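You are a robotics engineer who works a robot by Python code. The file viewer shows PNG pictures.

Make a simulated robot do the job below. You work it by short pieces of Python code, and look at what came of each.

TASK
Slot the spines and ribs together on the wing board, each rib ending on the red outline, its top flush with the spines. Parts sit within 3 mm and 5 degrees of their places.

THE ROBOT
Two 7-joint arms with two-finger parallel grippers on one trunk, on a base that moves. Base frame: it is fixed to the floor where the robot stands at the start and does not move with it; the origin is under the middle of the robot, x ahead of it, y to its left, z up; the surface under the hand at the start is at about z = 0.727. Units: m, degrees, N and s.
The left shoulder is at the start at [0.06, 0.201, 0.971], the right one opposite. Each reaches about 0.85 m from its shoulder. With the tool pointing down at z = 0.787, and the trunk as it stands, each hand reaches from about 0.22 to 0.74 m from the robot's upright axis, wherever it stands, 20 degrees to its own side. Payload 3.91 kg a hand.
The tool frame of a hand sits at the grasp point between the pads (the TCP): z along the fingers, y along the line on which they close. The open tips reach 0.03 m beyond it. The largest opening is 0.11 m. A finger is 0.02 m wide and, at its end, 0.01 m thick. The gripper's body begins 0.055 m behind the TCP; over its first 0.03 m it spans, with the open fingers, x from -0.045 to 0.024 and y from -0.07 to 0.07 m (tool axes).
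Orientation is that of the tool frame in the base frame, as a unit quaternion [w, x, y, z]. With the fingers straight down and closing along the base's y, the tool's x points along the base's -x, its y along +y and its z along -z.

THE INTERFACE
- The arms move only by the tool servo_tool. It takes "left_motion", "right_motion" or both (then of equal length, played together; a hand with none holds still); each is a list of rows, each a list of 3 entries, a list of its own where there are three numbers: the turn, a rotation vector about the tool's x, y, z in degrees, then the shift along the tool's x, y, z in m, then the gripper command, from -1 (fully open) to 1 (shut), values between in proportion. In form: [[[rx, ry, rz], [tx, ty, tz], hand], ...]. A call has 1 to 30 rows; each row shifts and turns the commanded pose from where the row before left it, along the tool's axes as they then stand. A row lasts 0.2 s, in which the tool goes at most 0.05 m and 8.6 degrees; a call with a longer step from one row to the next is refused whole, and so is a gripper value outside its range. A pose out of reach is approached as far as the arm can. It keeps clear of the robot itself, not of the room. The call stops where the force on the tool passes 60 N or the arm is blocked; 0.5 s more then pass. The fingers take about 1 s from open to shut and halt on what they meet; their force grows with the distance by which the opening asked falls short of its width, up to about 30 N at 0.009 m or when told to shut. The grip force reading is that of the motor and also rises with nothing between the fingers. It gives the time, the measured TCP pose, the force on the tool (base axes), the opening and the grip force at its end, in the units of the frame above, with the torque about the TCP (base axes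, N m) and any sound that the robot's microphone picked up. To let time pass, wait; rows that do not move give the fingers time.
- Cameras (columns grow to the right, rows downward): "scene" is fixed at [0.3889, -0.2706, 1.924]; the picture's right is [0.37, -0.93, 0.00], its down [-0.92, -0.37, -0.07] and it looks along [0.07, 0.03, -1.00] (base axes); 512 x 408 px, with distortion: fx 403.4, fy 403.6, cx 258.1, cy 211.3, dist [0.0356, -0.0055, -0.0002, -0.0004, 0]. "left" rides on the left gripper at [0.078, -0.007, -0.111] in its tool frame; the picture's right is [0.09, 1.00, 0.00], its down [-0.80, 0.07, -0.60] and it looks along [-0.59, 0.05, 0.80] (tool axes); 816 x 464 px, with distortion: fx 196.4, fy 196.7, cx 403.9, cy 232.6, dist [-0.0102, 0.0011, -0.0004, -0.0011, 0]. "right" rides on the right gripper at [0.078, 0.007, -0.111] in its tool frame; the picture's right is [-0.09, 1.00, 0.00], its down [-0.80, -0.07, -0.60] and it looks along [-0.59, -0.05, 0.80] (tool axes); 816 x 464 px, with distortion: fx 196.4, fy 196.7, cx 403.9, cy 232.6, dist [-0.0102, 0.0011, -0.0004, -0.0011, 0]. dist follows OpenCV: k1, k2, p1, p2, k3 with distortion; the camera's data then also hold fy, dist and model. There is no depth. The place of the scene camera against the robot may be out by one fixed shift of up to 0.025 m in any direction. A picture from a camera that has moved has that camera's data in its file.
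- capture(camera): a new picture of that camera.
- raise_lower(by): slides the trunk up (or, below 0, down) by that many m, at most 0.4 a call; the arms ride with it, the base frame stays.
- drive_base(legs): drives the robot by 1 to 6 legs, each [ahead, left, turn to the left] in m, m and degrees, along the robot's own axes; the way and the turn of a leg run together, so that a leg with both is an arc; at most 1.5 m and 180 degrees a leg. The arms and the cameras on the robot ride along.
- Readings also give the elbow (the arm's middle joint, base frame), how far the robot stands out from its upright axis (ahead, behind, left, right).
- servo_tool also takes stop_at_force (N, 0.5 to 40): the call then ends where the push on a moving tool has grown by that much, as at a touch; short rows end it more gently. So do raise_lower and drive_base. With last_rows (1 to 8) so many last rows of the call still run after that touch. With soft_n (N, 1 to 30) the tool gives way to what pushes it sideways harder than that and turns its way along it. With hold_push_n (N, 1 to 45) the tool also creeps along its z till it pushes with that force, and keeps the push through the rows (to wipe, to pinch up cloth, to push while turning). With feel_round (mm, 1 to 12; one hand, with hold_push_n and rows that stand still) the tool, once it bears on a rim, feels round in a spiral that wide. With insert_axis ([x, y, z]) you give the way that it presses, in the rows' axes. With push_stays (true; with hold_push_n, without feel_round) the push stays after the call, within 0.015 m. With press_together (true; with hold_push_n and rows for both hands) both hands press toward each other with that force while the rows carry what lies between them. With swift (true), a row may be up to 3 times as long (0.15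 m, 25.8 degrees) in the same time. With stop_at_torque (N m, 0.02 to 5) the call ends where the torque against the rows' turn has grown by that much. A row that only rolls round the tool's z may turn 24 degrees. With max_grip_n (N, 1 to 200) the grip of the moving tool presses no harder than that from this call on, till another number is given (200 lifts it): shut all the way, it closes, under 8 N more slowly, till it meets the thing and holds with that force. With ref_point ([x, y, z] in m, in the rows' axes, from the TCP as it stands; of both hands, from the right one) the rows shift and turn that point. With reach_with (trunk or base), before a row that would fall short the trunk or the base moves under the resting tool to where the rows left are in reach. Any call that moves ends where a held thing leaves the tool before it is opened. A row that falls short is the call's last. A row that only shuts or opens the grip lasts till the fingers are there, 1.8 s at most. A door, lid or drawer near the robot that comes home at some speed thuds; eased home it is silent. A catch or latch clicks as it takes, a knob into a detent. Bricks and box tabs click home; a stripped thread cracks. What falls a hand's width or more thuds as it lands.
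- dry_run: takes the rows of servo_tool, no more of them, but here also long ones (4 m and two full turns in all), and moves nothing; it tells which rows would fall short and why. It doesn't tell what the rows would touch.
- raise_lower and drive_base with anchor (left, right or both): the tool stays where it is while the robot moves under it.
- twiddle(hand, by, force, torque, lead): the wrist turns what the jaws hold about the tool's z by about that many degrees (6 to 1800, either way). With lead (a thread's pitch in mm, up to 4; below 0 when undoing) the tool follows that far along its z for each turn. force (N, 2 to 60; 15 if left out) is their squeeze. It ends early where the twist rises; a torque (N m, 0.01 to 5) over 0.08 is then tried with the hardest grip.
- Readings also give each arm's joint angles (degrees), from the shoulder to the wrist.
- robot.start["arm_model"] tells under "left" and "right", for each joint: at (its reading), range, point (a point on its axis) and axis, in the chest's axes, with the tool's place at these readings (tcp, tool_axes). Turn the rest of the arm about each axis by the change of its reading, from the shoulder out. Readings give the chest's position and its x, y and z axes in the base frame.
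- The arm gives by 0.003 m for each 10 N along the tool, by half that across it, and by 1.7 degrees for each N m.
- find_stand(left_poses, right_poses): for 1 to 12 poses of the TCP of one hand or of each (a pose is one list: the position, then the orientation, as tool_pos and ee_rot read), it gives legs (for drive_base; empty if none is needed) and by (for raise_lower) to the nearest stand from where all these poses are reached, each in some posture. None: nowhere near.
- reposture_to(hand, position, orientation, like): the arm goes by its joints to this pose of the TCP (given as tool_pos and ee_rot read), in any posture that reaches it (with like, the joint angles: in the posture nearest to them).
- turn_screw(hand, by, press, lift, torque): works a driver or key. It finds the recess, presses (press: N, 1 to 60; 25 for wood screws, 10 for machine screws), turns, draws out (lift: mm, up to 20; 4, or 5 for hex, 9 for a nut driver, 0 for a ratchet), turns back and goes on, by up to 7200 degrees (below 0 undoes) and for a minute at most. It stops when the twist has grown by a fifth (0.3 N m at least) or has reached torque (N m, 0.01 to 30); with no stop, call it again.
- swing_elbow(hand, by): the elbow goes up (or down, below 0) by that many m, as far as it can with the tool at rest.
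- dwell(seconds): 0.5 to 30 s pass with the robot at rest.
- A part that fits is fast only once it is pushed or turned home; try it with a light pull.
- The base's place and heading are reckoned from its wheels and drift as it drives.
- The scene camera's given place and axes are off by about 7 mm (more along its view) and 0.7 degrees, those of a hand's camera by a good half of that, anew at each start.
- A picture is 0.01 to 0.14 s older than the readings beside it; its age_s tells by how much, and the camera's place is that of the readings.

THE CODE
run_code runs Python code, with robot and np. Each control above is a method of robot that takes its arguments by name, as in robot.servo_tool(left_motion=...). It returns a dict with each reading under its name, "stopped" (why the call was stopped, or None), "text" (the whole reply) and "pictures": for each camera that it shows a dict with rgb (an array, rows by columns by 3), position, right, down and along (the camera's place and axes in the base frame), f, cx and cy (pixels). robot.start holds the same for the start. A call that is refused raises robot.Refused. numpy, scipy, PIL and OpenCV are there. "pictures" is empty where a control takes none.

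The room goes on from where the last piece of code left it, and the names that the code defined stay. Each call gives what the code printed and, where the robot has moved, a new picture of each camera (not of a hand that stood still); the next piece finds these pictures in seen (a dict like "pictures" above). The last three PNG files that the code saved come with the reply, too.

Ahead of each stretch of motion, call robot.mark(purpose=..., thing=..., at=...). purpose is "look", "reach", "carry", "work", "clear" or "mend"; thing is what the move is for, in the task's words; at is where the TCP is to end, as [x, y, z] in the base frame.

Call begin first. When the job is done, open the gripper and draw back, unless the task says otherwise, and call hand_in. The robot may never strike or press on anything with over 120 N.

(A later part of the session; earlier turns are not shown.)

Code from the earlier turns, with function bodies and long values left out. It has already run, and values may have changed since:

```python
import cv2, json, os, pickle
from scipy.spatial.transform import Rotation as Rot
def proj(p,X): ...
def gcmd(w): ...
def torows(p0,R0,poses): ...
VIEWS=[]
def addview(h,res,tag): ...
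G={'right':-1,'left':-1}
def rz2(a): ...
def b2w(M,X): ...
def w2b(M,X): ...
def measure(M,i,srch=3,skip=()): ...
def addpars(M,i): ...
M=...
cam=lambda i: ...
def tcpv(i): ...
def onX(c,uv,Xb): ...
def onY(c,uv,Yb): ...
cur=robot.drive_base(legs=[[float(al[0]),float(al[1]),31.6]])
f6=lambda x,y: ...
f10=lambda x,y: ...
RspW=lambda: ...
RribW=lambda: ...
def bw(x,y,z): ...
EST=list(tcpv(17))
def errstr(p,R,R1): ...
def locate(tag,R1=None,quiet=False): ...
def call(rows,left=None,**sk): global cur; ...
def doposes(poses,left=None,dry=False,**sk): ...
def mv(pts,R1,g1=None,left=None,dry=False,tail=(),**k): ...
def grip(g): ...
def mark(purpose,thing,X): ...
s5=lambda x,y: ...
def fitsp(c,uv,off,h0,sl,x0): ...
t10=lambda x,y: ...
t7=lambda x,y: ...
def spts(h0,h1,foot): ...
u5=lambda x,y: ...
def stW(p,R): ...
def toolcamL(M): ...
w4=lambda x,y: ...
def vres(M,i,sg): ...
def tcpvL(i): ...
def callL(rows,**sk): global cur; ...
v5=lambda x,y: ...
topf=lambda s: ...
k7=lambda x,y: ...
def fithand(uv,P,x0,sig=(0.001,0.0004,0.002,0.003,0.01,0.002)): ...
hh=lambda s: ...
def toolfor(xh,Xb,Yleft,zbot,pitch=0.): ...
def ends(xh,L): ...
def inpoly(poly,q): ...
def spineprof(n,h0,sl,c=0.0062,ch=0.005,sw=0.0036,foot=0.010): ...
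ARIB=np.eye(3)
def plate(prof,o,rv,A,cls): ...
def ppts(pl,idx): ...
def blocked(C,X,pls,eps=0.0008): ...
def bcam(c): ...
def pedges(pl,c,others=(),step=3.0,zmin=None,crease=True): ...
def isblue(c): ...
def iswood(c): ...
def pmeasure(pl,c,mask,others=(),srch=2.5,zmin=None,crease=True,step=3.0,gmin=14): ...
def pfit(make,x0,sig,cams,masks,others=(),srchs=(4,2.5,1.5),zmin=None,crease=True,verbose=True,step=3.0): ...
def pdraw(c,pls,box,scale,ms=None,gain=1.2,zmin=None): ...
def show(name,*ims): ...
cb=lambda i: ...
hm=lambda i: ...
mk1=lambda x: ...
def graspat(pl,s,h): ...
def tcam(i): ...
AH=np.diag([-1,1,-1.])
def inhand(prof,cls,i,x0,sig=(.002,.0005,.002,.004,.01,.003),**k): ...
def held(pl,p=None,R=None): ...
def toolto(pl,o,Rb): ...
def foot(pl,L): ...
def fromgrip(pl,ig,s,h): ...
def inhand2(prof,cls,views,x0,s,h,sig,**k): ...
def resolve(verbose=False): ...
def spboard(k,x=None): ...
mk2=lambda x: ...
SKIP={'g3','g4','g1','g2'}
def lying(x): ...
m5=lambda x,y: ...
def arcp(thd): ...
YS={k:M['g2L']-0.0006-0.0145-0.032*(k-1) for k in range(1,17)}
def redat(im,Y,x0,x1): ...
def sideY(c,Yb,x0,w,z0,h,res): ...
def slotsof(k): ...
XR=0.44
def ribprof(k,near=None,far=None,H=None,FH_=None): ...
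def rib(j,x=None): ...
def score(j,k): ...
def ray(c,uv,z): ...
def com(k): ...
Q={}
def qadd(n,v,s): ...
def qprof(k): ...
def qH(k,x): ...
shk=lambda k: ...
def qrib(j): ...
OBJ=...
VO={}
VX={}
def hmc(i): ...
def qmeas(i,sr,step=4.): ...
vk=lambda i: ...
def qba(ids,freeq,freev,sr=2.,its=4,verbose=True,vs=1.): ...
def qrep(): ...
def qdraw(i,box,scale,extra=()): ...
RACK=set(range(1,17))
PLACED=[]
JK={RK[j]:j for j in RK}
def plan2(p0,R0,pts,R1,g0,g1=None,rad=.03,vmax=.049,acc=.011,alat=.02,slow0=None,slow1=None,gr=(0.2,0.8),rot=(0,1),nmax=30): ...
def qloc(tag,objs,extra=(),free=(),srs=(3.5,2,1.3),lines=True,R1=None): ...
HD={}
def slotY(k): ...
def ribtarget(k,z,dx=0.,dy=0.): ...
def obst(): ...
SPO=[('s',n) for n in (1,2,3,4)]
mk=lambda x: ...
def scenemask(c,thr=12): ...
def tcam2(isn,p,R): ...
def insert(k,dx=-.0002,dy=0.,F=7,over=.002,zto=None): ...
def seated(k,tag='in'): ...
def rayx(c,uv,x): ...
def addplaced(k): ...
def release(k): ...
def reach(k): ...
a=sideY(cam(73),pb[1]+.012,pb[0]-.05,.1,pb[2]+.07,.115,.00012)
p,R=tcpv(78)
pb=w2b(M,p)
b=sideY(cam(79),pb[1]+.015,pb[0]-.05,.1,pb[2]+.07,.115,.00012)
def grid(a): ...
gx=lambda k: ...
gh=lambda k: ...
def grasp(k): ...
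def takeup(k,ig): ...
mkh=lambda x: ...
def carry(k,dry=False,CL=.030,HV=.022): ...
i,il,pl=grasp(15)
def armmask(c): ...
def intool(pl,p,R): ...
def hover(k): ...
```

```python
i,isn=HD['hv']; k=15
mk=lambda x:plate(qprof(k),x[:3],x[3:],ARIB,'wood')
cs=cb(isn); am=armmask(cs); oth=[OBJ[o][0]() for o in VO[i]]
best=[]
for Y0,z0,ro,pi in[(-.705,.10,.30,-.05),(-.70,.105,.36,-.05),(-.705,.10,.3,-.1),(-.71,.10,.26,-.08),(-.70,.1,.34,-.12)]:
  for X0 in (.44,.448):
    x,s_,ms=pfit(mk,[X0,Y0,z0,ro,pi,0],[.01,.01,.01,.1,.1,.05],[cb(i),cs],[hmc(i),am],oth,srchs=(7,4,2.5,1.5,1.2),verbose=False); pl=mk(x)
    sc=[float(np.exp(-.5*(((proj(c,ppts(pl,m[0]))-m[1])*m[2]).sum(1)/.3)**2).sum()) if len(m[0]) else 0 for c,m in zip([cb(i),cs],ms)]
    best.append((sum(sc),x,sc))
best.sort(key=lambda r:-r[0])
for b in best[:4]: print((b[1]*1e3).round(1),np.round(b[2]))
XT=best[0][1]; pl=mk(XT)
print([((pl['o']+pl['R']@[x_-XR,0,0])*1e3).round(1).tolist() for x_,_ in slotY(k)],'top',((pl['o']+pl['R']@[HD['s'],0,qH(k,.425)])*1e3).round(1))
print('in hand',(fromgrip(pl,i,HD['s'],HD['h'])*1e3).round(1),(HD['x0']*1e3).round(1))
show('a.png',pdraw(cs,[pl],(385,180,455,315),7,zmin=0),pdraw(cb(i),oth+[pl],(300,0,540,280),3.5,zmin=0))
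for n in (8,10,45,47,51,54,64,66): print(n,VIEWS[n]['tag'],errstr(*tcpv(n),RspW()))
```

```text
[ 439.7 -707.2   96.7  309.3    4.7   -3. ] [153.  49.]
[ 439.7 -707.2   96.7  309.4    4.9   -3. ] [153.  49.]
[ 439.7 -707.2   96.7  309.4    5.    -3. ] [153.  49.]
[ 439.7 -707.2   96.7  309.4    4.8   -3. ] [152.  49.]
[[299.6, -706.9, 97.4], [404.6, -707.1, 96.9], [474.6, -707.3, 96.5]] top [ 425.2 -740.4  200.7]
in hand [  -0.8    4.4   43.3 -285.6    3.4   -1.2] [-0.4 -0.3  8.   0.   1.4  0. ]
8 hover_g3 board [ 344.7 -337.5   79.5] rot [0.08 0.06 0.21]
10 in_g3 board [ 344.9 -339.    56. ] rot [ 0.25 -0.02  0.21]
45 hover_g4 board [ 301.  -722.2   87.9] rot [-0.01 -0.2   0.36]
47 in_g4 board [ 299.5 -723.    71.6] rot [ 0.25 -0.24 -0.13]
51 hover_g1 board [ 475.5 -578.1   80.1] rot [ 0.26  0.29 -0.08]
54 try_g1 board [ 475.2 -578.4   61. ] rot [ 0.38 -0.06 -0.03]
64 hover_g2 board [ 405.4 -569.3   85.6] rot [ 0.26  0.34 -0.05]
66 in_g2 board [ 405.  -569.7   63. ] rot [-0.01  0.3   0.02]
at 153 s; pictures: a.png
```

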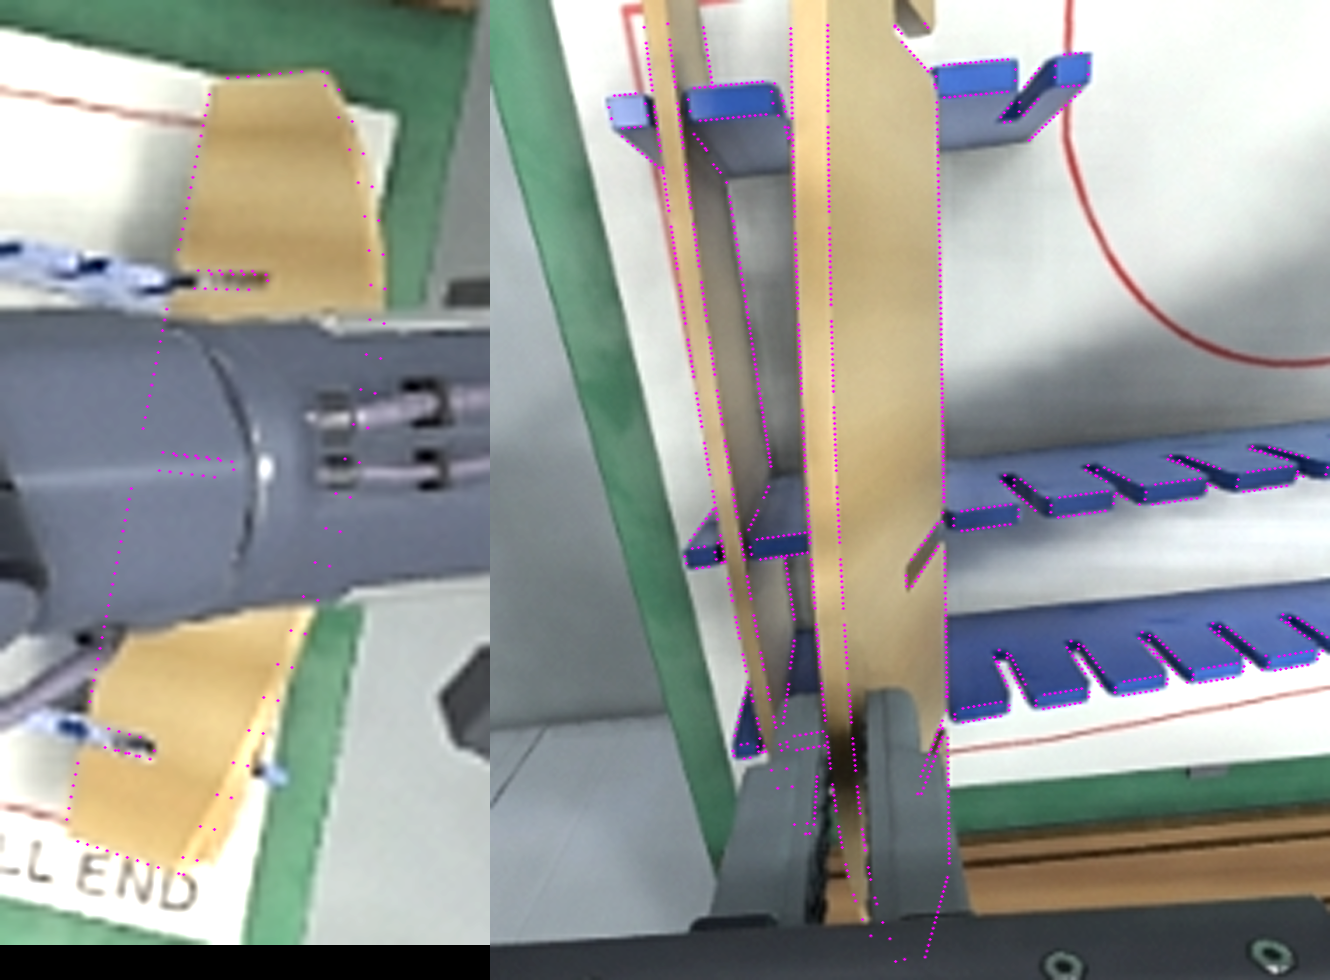

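```python
EST[1]=ribtarget(15,0)[1] if False else RribW()
p0=w2b(M,EST[0]); tgt=bw(p0[0],-.7072,p0[2]+.0065)
mark('mend','rib 15',tgt)
ps=plan2(EST[0],EST[1],[bw(p0[0],-.722,p0[2]+.004),tgt],RribW(),1.,rad=.01,vmax=.006)
doposes(ps,stop_at_force=8)
HD['x0']=HD['x0']+[0,0,.035,0,0,0]; HD['pl']=mkh(HD['x0'])
def hover(k,slips=(0,.005,.011,.018,.027,.036,.046,.056),sx=.001,sp=None):
    fr=[a+str(n) for a in('sy','sl') for n in (1,2,3,4)]+[a+str(q) for q in PLACED[-2:] for a in('px','py','pz','pl','pp','pw')]
    i=qloc('hover_k%d'%k,SPO+[('p',q) for q in PLACED],extra=lambda:[held(HD['pl'])],free=fr)
    print('   ',{n:round(Q[n]*1e3,1) for n in fr})
    addview('scene',cur,'hover_k%d'%k); VIEWS[-1]['stand']=0; isn=len(VIEWS)-1
    cs=tcam2(isn,*EST); am=armmask(cs); oth=[intool(OBJ[o][0](),*EST) for o in VO[i]]
    e=com(k)[0]-gx(k); res=[]
    for sl in slips:
      for pr in ((0,210) if sl>.004 and abs(e)>.004 else (0,)):
        x,s_,ms=pfit(mkh,HD['x0']+[0,0,sl,0,sl*e*pr,0],[sx,.0003,.005,.003,sp or .004+abs(e)*1.5,.003],[tcam(i),cs],[hmc(i),am],oth,srchs=(2.5,1.5,1.2),verbose=False)
        pl=mkh(x); sc=[float(np.exp(-.5*(((proj(c,ppts(pl,m[0]))-m[1])*m[2]).sum(1)/.3)**2).sum()) if len(m[0]) else 0 for c,m in zip([tcam(i),cs],ms)]
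        res.append((sc[0]+2*sc[1],sl,x,s_,np.round(sc)))
    res.sort(key=lambda r:-r[0])
    for r in res[:3]: print('    slip',((r[2]-HD['x0'])*1e3).round(1),'sd',(r[3]*1e3).round(1)[[0,2,4]],r[4],r[1])
    HD['x']=res[0][2]; HD['pl']=mkh(HD['x']); HD['hv']=(i,isn); q=held(HD['pl'])
    print('   rib foot',[((q['o']+q['R']@[x_-XR,0,0])*1e3).round(1).tolist() for x_,_ in slotY(k)],'slots',(np.array(slotY(k))*1e3).round(1).tolist())
    uv=proj(cb(isn),ppts(q,np.array([[a,0,0] for a in range(len(q['prof']))]))); x0,y0=(uv.min(0)-10).astype(int); x1,y1=(uv.max(0)+10).astype(int); pls=[OBJ[o][0]() for o in VO[i]]+[q]
    show('a.png',pdraw(cb(isn),[q],(x0,y0,min(x1,511),y1),7,zmin=0),pdraw(cb(i),pls,(250,0,566,280),3.5,zmin=0))
    return i
hover(15,slips=(-.003,0,.003))
```

```text
t 155.3 rows 6 F [ 0.3  0.1 -0.5] T [-0.03 -0.02  0.01] w 0.0052 gf 30.3 j [ 41  24 -52  84  20  62 -70] chest 1.0502
  v 90 hover_k15 (832, 190, 0.23) [-2.5 -0.4 -0.1 -0.4 -0.2 -0.5]
    board [ 424.8 -707.1  229.5] rot [ 0.28  0.15 -0.13] vs reckoned [ 0.5  0.1 -0. ] sd [0.6 0.3 0.3 0.1 0.2 0.2]
    {'sy1': -0.8, 'sy2': -0.8, 'sy3': 0.2, 'sy4': -0.6, 'sl1': -7.8, 'sl2': -7.0, 'sl3': -3.9, 'sl4': -5.2, 'px16': -0.0, 'py16': -0.2, 'pz16': 0.2, 'pl16': 4.7, 'pp16': 1.6, 'pw16': 2.1}
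    slip [-0.1  0.1  3.  -6.3  2.1  0.4] sd [0.5 0.5 5.5] [76. 48.] -0.003
    slip [-0.1  0.1  3.1 -6.2  2.3  0.5] sd [0.5 0.5 5.5] [75. 47.] 0.003
    slip [-0.1  0.1  3.2 -5.4  2.8  0.7] sd [0.5 0.5 5.5] [75. 47.] 0
   rib foot [[299.5, -705.8, 97.1], [404.6, -706.0, 96.4], [474.5, -706.2, 96.0]] slots [[299.8, -739.1], [404.9, -739.3], [474.8, -739.3]]
at 155 s; pictures: scene, right, a.png
```

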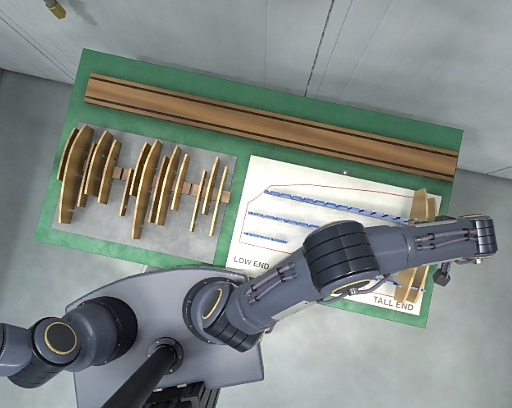

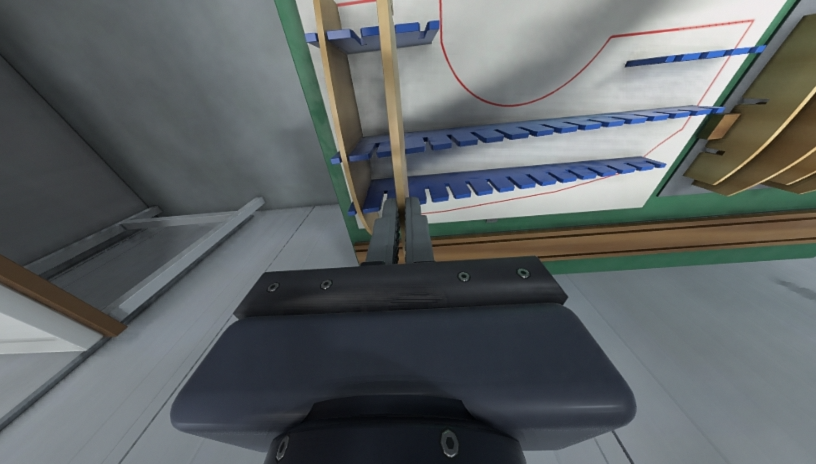

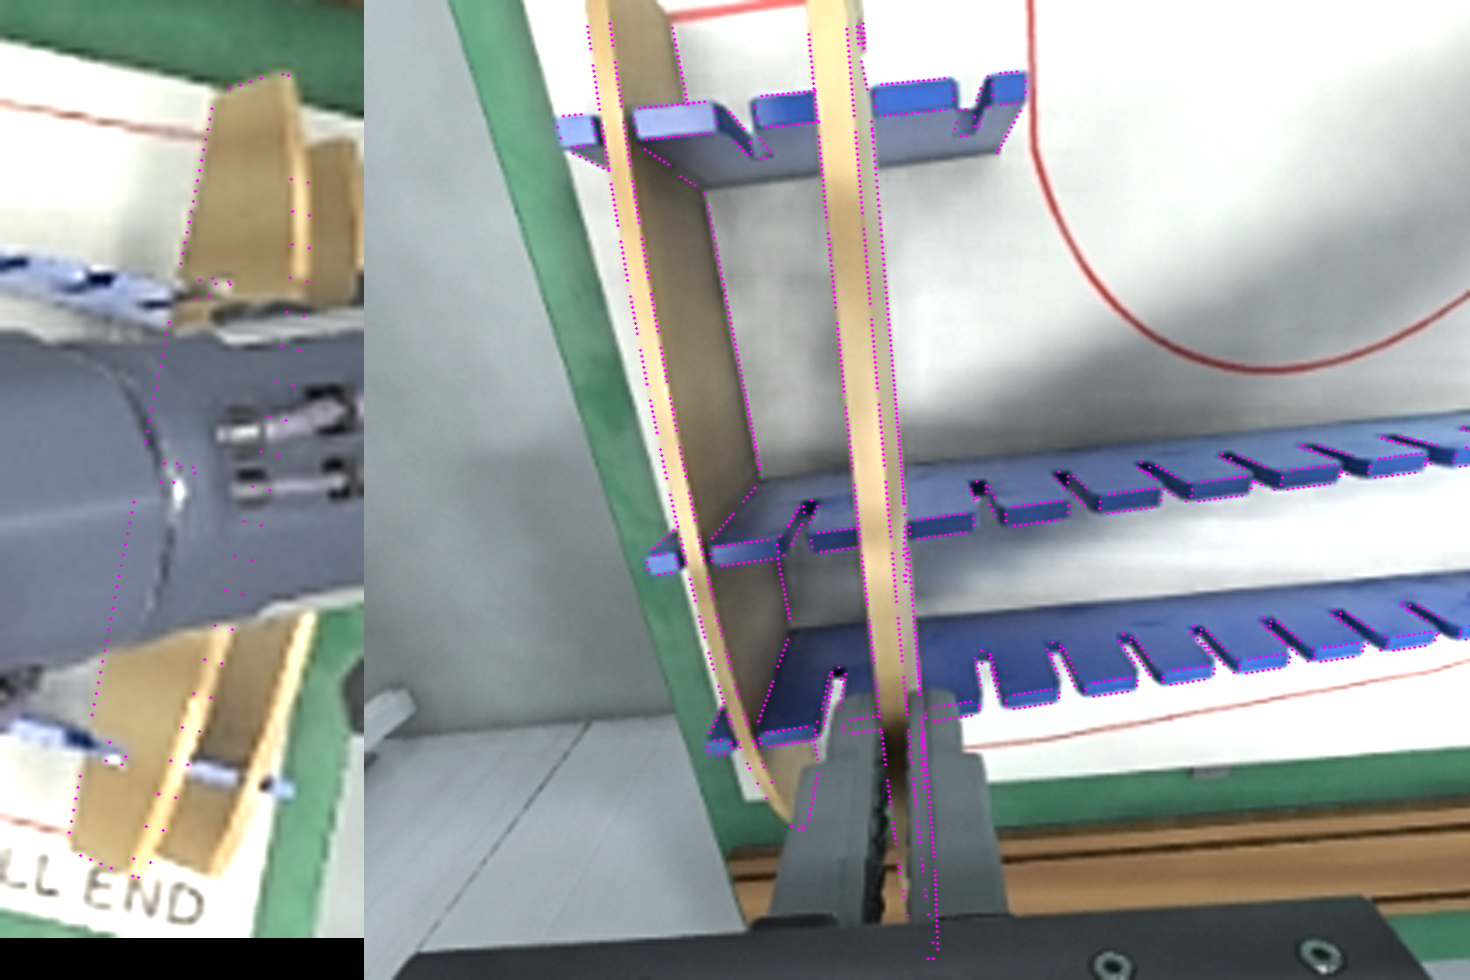

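```python
k=15
HD['x']=HD['x']*[1,1,1,.6,1,1]; HD['pl']=mkh(HD['x'])
p1,R1=ribtarget(k,0,-.0003,0); p0=EST[0]
mark('mend','rib 15',p1)
zt=.1135
ps=plan2(EST[0],EST[1],[np.r_[p0[:2],p1[2]+zt],p1+[0,0,zt],p1-[0,0,.004]],R1,1.,rad=.007,vmax=.008,acc=.004,slow1=(.007,.004),rot=(0,.25))
print(len(ps)); doposes(ps,stop_at_force=6)
def seated(k,tag='in'):
    fr=[a+str(n) for a in('sy','sl') for n in (1,2,3,4)]
    i=qloc('%s_k%d'%(tag,k),SPO+[('p',q) for q in PLACED],extra=lambda:[held(HD['pl'])])
    q=held(HD['pl']); print('   rib foot',[((q['o']+q['R']@[x_-XR,0,0])*1e3).round(1).tolist() for x_,_ in slotY(k)])
    addview('scene',cur,'in_k%d'%k); VIEWS[-1]['stand']=0; isn=len(VIEWS)-1
    uv=proj(cb(isn),ppts(q,np.array([[a,0,0] for a in range(len(q['prof']))]))); x0,y0=(uv.min(0)-10).astype(int); x1,y1=(uv.max(0)+10).astype(int); pls=[OBJ[o][0]() for o in VO[i]]+[q]
    show('a.png',pdraw(cb(isn),[q],(x0,y0,min(x1,511),y1),7,zmin=0),pdraw(cb(i),pls,(250,0,566,280),3.5,zmin=0))
    return i
i=seated(15)
```

```text
22
t 162.1 rows 22 F [-0.9  1.8  3.9] T [ 0.09 -0.14  0.02] w 0.0052 gf 29.6 j [ 53  37 -44  80  30  53 -78] chest 1.0505
  v 92 in_k15 (923, 138, 0.26) [-1.2  0.5 -0.7 -0.8 -1.2 -1.5]
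    board [ 424.2 -739.3  131. ] rot [-0.18 -0.17 -0.09] vs reckoned [ 0.1 -0.4  1.8] sd [0.3 0.2 0.2 0.1 0.1 0.1]
   rib foot [[299.6, -739.3, -2.1], [404.7, -739.5, -2.2], [474.6, -739.7, -2.2]]
at 162 s; pictures: scene, right, a.png
```

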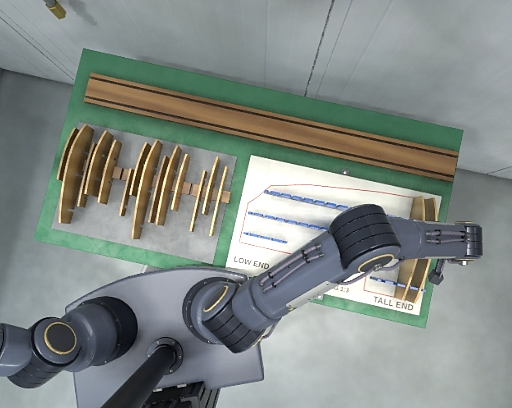

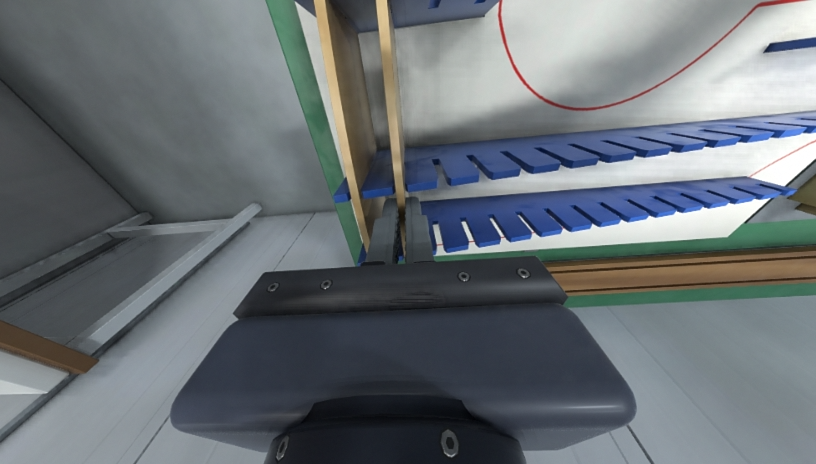

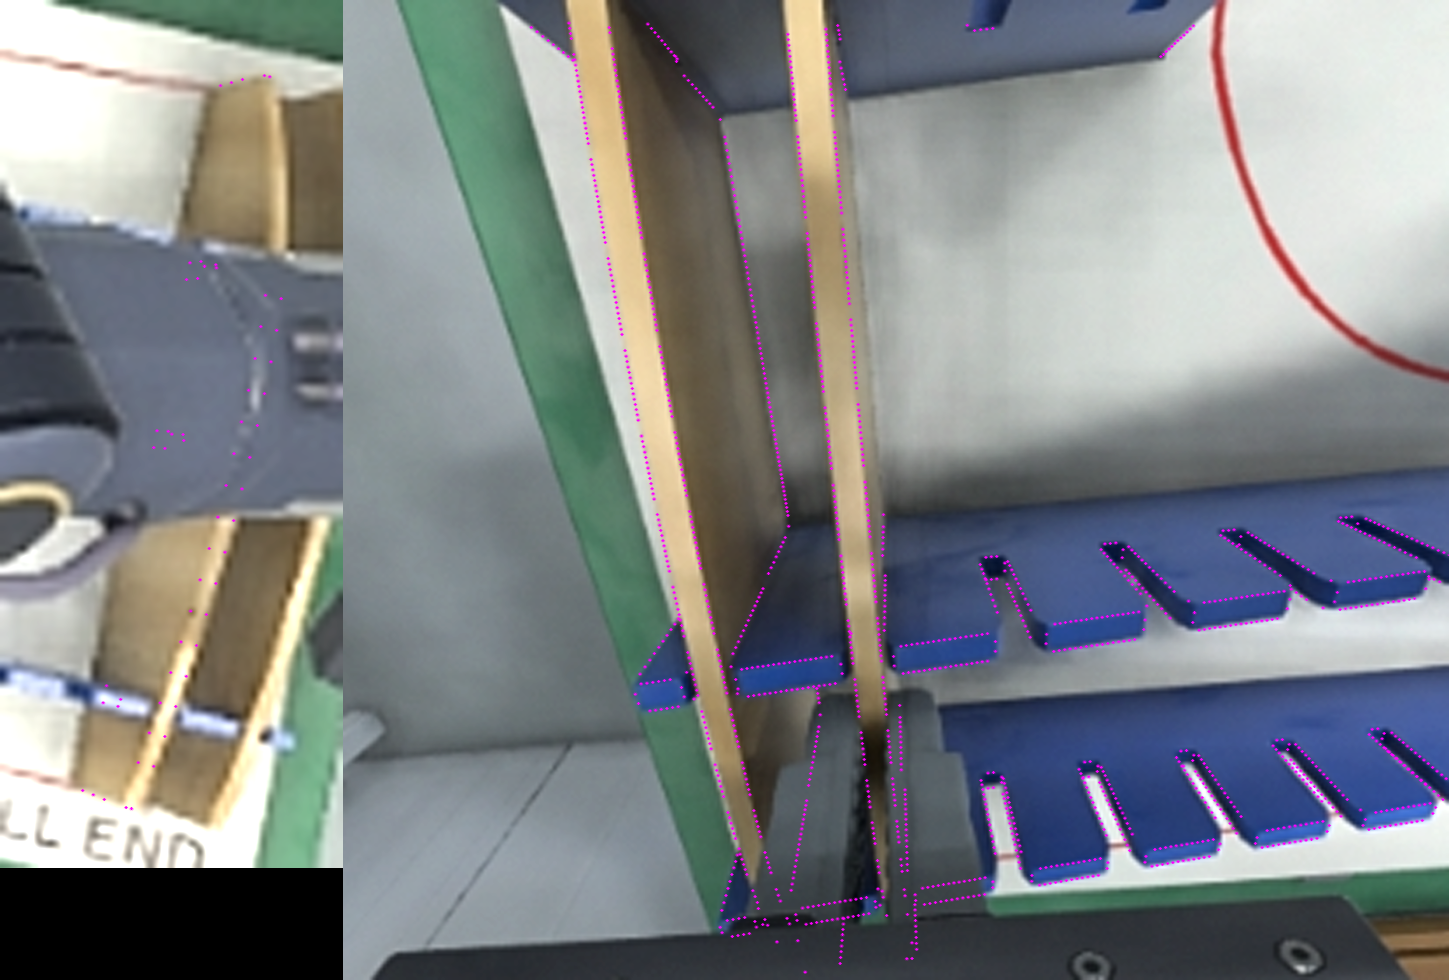

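```python
def reach(k):
    j=JK[k]; pl=qrib(j); X=gx(k); top_=Q['rkZ']+qH(k,X); p0=w2b(M,EST[0])
    tgt=bw(X,pl['o'][1],top_+.032+.012)
    z1=qH(k+1,.435)+.032+.018; z2=top_+.032+.028
    ps=plan2(EST[0],EST[1],[bw(p0[0],p0[1],z1),bw(X,pl['o'][1],z2),tgt],RribW(),G['right'],gcmd(.017),rad=[.016,.03],slow0=(.01,.015),gr=(.2,.6),rot=(.15,.7))
    mark('reach','rib %d'%k,tgt); doposes(ps)
    i=qloc('hover_r%d'%k,[('r',a) for a in RACK]+(SPO if pl['o'][1]<0.06 or len(RACK)<6 else []),srs=(4.5,2.5,1.3))
    mk=lambda x:plate(qprof(k),x[:3],x[3:],ARIB,'wood'); x0=np.r_[pl['o'],Q['l%d'%j],0,Q['rkpsi']+Q['w%d'%j]]
    x,_,ms=pfit(mk,x0,[.0005,.002,.0005,.02,.002,.01],[cb(i)],[hmc(i)],[qrib(a) for a in RACK if a!=j],srchs=(3,1.5),zmin=-.003,verbose=False)
    d=x-x0; off=d[1]-d[3]*qH(k,X); print('   rib top off by %.1f mm'%(off*1e3),len(ms[0][0])); assert abs(off)<.002 and len(ms[0][0])>40; return i
gh=lambda k:max(qH(k,gx(k))-.032,.0515)
release(15); i=reach(14)
i,il,pl=grasp(14)
show('a.png',qdraw(i,(250,0,566,280),3,[pl]),qdraw(il,(0,0,300,240),3,[pl]))
```

```text
t 163.3 rows 1 F [ 0.5  0.4 -0.4] T [ 0.01 -0.01 -0.01] w 0.0131 gf 0.0 j [ 53  37 -44  80  30  53 -78] chest 1.0504
t 168.6 rows 21 F [-0.1  0.2  1. ] T [-0.    0.05 -0.01] w 0.0172 gf 0.1 j [-61  64 -45  99  33  45  27] chest 1.05
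  v 94 hover_r14 (1524, 143, 0.18) [-2.8  0.6 -0.7 -0.4 -0.3 -0.7]
    board [424.3  25.4 128.8] rot [-0.49 -0.13 -0.08] vs reckoned [-0.7  0.2 -2.8] sd [0.3 0.1 0.1 0.  0.1 0. ]
   rib top off by -0.0 mm 118
t 170.7 rows 6 F [-0.2  0.   0.2] T [-0.02 -0.07  0.  ] w 0.0057 gf 29.7 j [-54  72 -39  98  38  36  23] chest 1.0511
  v 95 grip_r14 (1439, 54, 0.24) [-0.5 -1.4  2.1  1.1  0.  -0.5]
    board [425.9  25.4  55.3] rot [ 0.24  0.2  -0.1 ] vs reckoned [ 0.9  0.1 -0.3] sd [0.3 0.1 0.1 0.  0.  0. ]
   rib in rack, off by [ 0.1 -0.5 -0.2 -2.4  1.3 -3. ] sdx 0.1 [102, 105]
   in hand [ 1.1 -0.1 -1.3  5.  -3.6 -1.8]
at 171 s; pictures: scene, right, a.png
```

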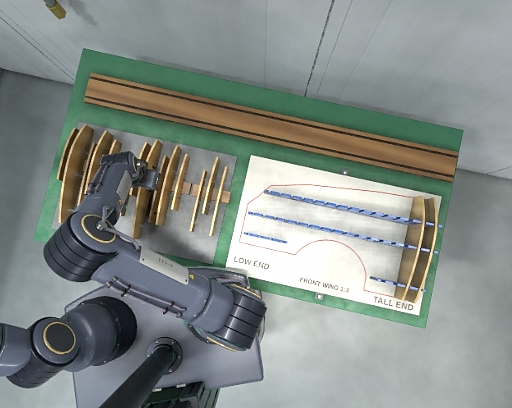

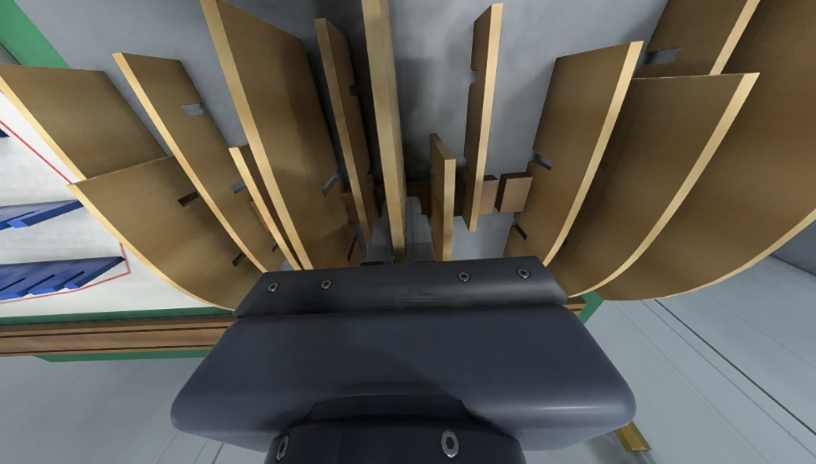

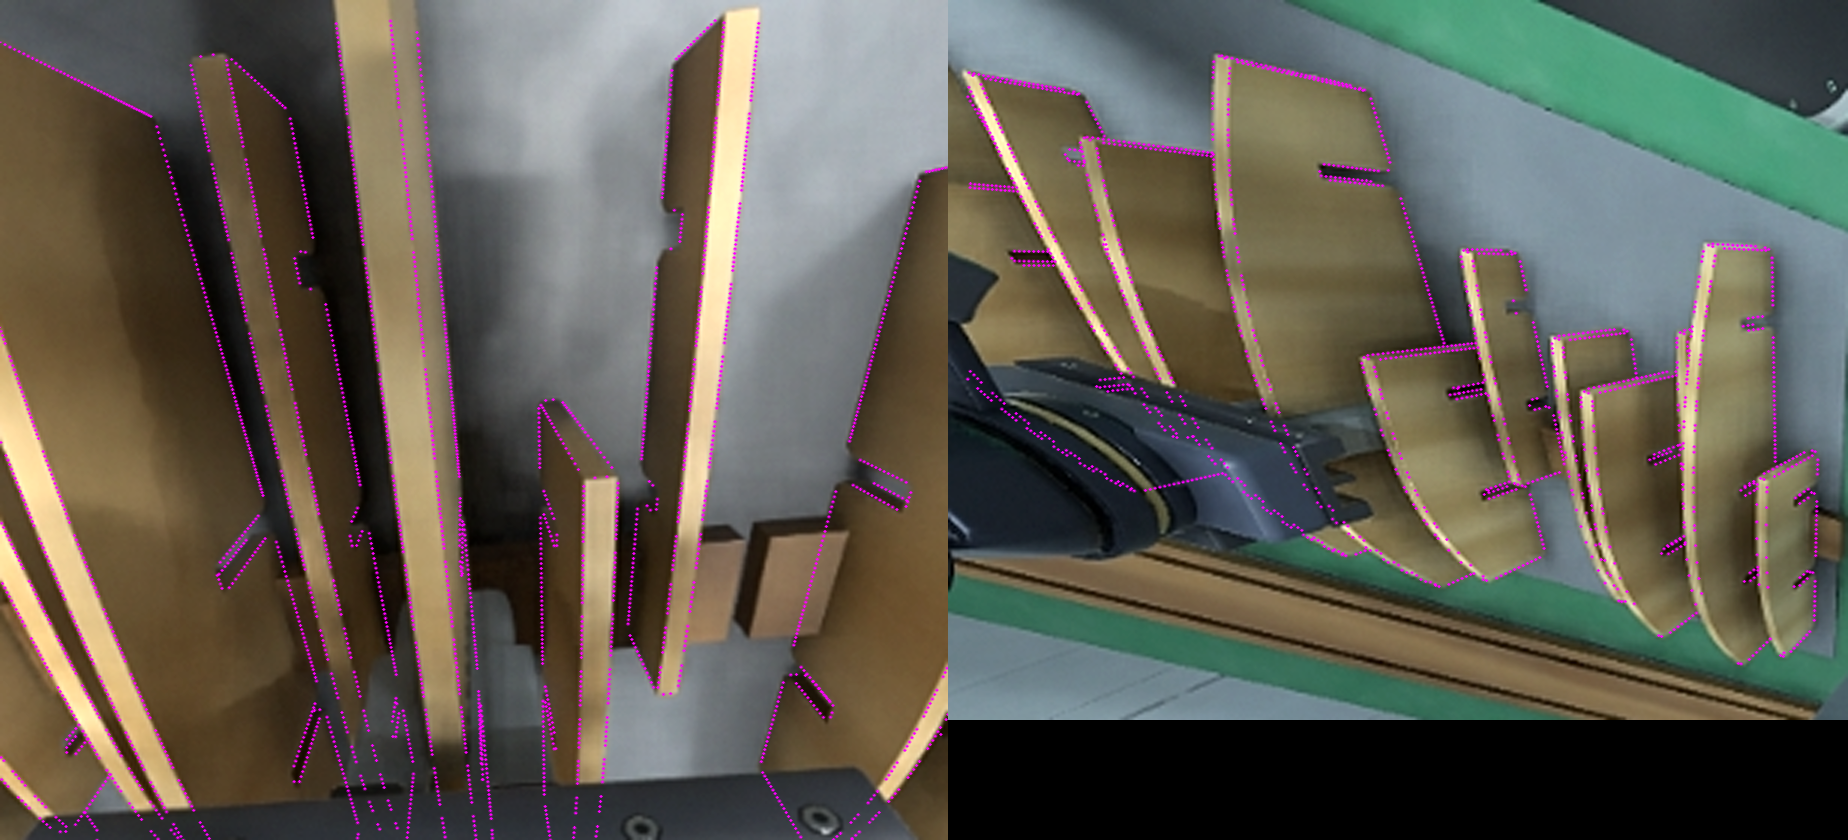

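```python
def check(k,tag,useleft=True,slips=(0,.005,.011,.018,.027,.036,.046,.056)):
    objs=[('r',a) for a in RACK]; sp=SPO+[('p',q) for q in PLACED] if w2b(M,EST[0])[1]<0.1 or len(RACK)<6 else []
    i=qloc('%s_r%d'%(tag,k),objs+sp,extra=lambda:[held(HD['pl'])],srs=(4.5,2.5,1.3))
    addview('left',cur,'%s_r%d'%(tag,k)); il=len(VIEWS)-1; addpars(M,il); VO[il]=objs; VX[il]=[held(HD['pl'])]
    if objs:
        for sr in (3,2,1.3): measure(M,il,2.5,skip=SKIP); qmeas(il,sr); qba([il],[],[il],sr,verbose=False)
    cl=tcam2(il,*EST); e=com(k)[0]-gx(k); res=[]
    for sl in slips:
      for pr in ((0,210) if sl>.004 and abs(e)>.004 else (0,)):
        x,s_,ms=pfit(mkh,HD['x0']+[0,0,sl,0,sl*e*pr,0],[.001,.0003,.005,.003,.004+abs(e)*1.5,.003],[tcam(i),cl],[hmc(i),hmc(il)],[],srchs=(2.5,1.5,1.2),verbose=False)
        pl=mkh(x); sc=[float(np.exp(-.5*(((proj(c,ppts(pl,m[0]))-m[1])*m[2]).sum(1)/.3)**2).sum()) if len(m[0]) else 0 for c,m in zip([tcam(i),cl],ms)]
        res.append((sc[0]+2*sc[1],sl,x,s_,np.round(sc)))
    res.sort(key=lambda r:-r[0])
    for r in res[:2]: print('    slip',((r[2]-HD['x0'])*1e3).round(1),'sd',(r[3]*1e3).round(1)[[0,2,4]],r[4],r[1])
    HD['chk']=res[0][2]; q=held(mkh(HD['chk']))
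    show('b.png',pdraw(cb(i),[q],(300,0,516,280),2.5),pdraw(cb(il),[q],(0,0,360,280),2.5)); return i
def lift(k,CL=.04,v=.02):
    o=held(HD['pl'])['o']; zt=max([z for y,z in obst() if -.25<y<o[1]]+[qH(k,.405)-.03]); dz=zt+CL-o[2]
    mark('carry','rib %d'%k,ribtarget(k,0)[0])
    doposes(plan2(EST[0],EST[1],[EST[0]+[0,0,dz]],EST[1],1.,vmax=v,acc=.006,slow0=(.012,.01)))
lift(14)
if not cur['stopped']: check(14,'lift')
```

```text
t 173.0 rows 10 F [-0.5  0.2 -2. ] T [-0.02 -0.01 -0.01] w 0.0057 gf 30.0 j [-65  57 -50  97  30  53  29] chest 1.0488
  v 97 lift_r14 (1413, 168, 0.21) [-0.9 -0.5 -0.5  1.5 -0.5 -0.3]
    board [424.7  25.8 191. ] rot [ 0.27  0.2  -0.09] vs reckoned [-1.2  0.4  1.2] sd [0.4 0.1 0.1 0.1 0.1 0.1]
    slip [-0.1  0.4  0.4  0.3 -2.5 -2.2] sd [0.1 0.1 1. ] [132. 128.] 0
    slip [  0.2   0.2   2.3  -0.9 -11.1  -3.3] sd [0.1 0.1 1.7] [136.  90.] 0.005
at 173 s; pictures: scene, right, b.png
```

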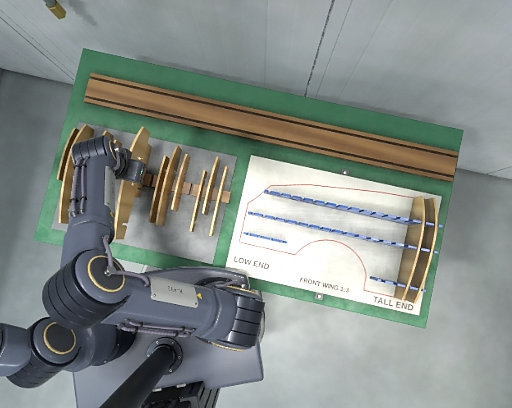

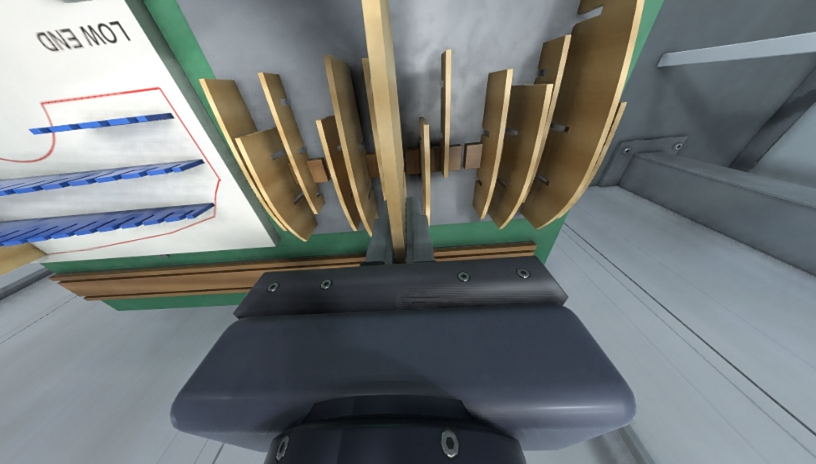

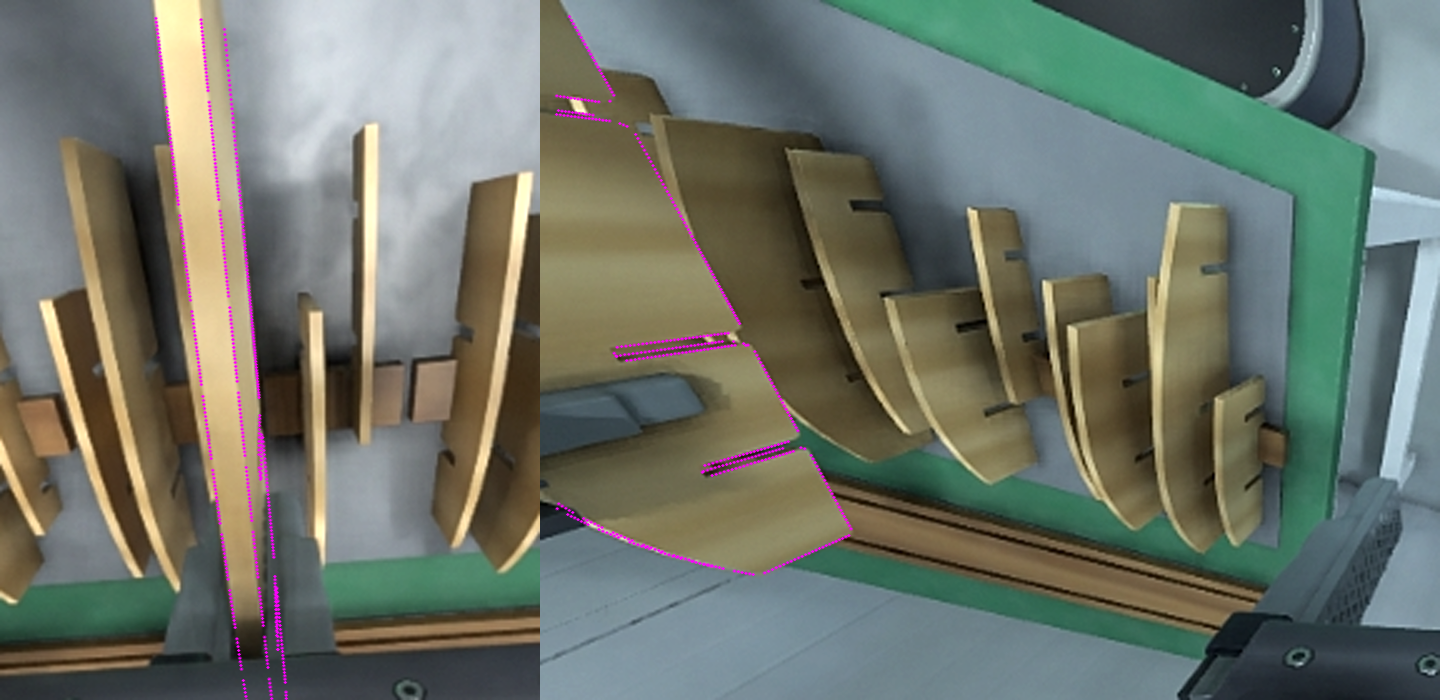

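```python
def travel(k,CL=.04,HV=.03,v=.028,dry=False):
    p0,R0=EST; o=held(HD['pl'])['o']; zh=qH(k,.405)+HV; z2=max(qH(k,.405)+CL,zh+.004)
    p1,R1=ribtarget(k,zh); off=w2b(M,p0)-o; bx=.045 if k>=13 else .0
    Bp=lambda x,y,z:b2w(M,np.array([x,y,z])+off)
    pts=[];rad=[]
    if bx: pts+=[Bp(XR+bx,min(-.22,o[1]-.12),(o[2]+z2)/2),Bp(XR+bx*.8,-.42,max(z2-.005,(o[2]+z2)/2))]; rad+=[.1,.1]
    elif o[2]>z2+.008 and o[1]>-.17 and YS[k]<-.3: pts+=[Bp(XR,-.2,o[2])]; rad+=[.05]
    pts+=[Bp(XR,YS[k],z2 if (bx or pts) else max(z2,o[2])),p1]; rad+=[.02]
    while True:
        ps=plan2(p0,R0,pts,R1,1.,rad=rad,vmax=v,acc=.007,rot=(.2,.8),nmax=99)
        if len(ps)<=30: break
        v*=1.04
    c=np.array([held(HD['pl'],p,R)['o'] for p,R,_ in [(p0,R0,1)]+ps]); d=np.concatenate([np.linspace(a,b,20) for a,b in zip(c[:-1],c[1:])])
    cl=min([q[2]-z for y,z in obst() for q in d[np.abs(d[:,1]-y)<.012]]); print('   rows',len(ps),'v %.3f least clearance %.1f mm'%(v,cl*1e3))
    tx=robot.dry_run(right_motion=torows(p0,R0,ps))['text']; assert tx.startswith('every row') and cl>.015,tx
    if dry: return
    mark('carry','rib %d'%k,ribtarget(k,0)[0]); doposes(ps)
travel(14)
if not cur['stopped']: hover(14)
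```

```text
rows 30 v 0.029 least clearance 28.5 mm
t 180.1 rows 30 F [-0.   0.9 -1.1] T [ 0.01 -0.05 -0.04] w 0.0057 gf 30.0 j [ 40  29 -55  84  26  59 -74] chest 1.052
  v 99 hover_k14 (921, 184, 0.25) [ 0.1 -1.1  1.  -0.9 -2.1 -1.5]
    board [ 428.6 -708.2  203.4] rot [-0.04  0.05 -0.01] vs reckoned [ 2.5 -1.2 -1.3] sd [0.5 0.3 0.2 0.1 0.2 0.1]
    {'sy1': -0.7, 'sy2': -0.9, 'sy3': 0.2, 'sy4': -0.6, 'sl1': -6.8, 'sl2': -6.9, 'sl3': -6.5, 'sl4': -6.8, 'px16': -0.0, 'py16': -0.3, 'pz16': 0.2, 'pl16': 4.3, 'pp16': 1.6, 'pw16': 2.0, 'px15': 0.0, 'py15': -0.3, 'pz15': -0.5, 'pl15': 6.8, 'pp15': -1.0, 'pw15': 0.7}
    slip [ -0.3  -0.2   9.8   2.  -24.8   1.5] sd [0.4 0.5 6. ] [72. 43.] 0.005
    slip [ -0.3  -0.2   9.8   2.  -25.5   1.5] sd [0.4 0.5 6. ] [72. 42.] 0.005
    slip [ -0.4  -0.2   9.9   1.9 -24.6   1.5] sd [0.4 0.5 6. ] [72. 42.] 0.011
   rib foot [[304.7, -708.7, 118.2], [409.8, -708.9, 121.1], [479.7, -709.0, 123.0]] slots [[299.8, -707.1], [404.9, -707.4], [474.8, -707.3]]
at 180 s; pictures: scene, right, a.png
```

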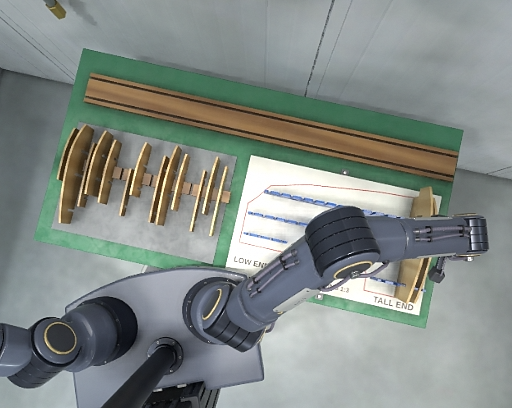

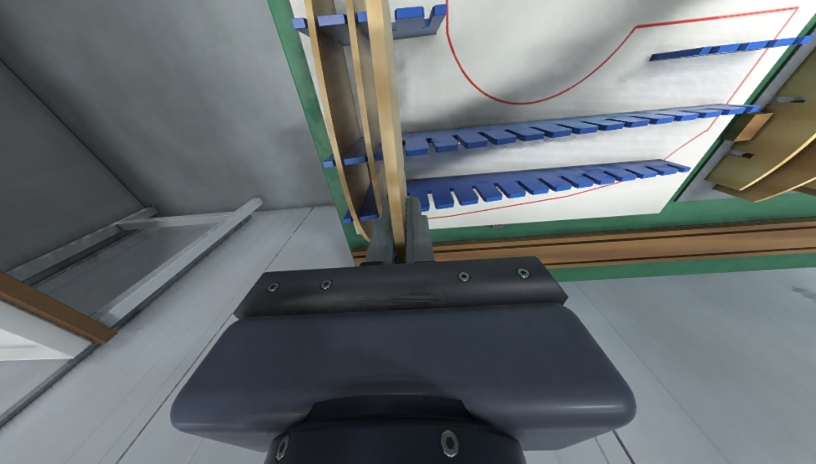

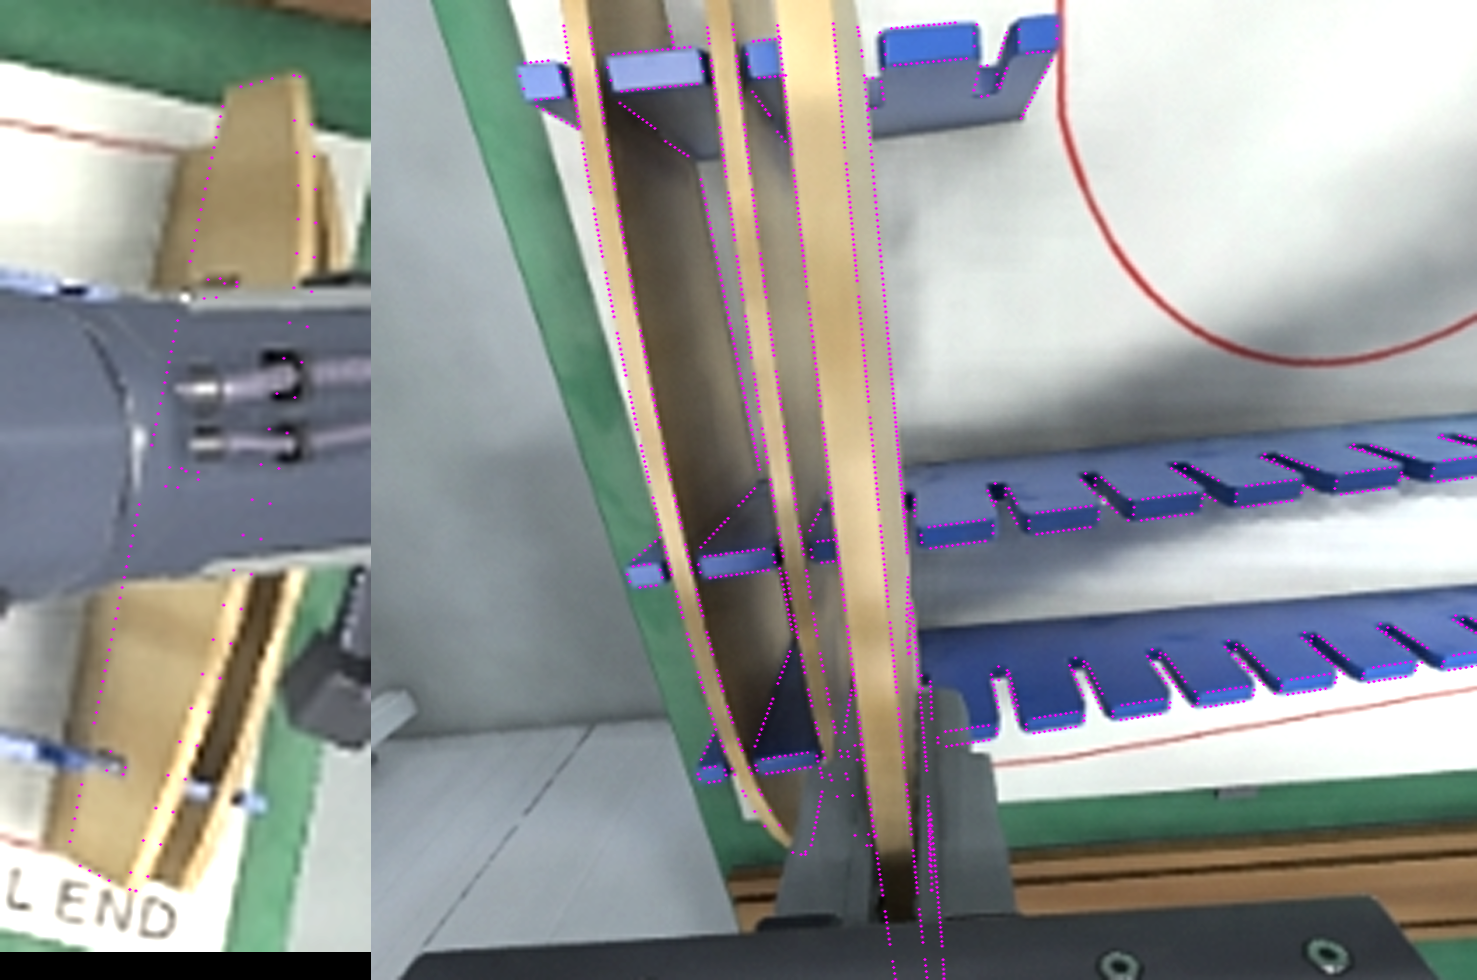

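```python
def insert(k,dx=-.0003,dy=0.,F=6,over=.0045):
    z0=held(HD['pl'])['o'][2]; p1,R1=ribtarget(k,0,dx,dy); zt=-over
    za=min(z0-.005,qH(k,.405)+.003)
    mark('carry','rib %d'%k,p1); L=z0-zt
    ps=plan2(EST[0],EST[1],[p1+[0,0,za],p1+[0,0,zt]],R1,1.,rad=.004,vmax=.012,acc=.006,slow1=(.007,.004),rot=(0,min(1,(z0-za+.002)/L)))
    doposes(ps,stop_at_force=F)
insert(14); i=seated(14)
```

```text
t 186.1 rows 13 F [ 1.6  0.  -0.2] T [ 0.   -0.09 -0.01] w 0.0057 gf 30.2 j [ 49  42 -46  86  35  46 -80] chest 1.0487
    ["stopped in row 13 (right hand): the force on the tool changed by as much as was asked; the commanded pose now lies on the row's line, as far along as "]
  v 101 in_k14 (1072, 117, 0.35) [-0.1 -2.  -0.2 -1.3 -0.2  0.4]
    board [ 425.4 -706.9   78.5] rot [ 0.06  1.8  -0.09] vs reckoned [-0.3 -0.1  1.2] sd [0.3 0.2 0.1 0.1 0.  0. ]
   rib foot [[299.0, -707.1, -2.9], [404.1, -707.4, -3.2], [474.0, -707.6, -3.4]]
at 186 s; pictures: scene, right, a.png
```

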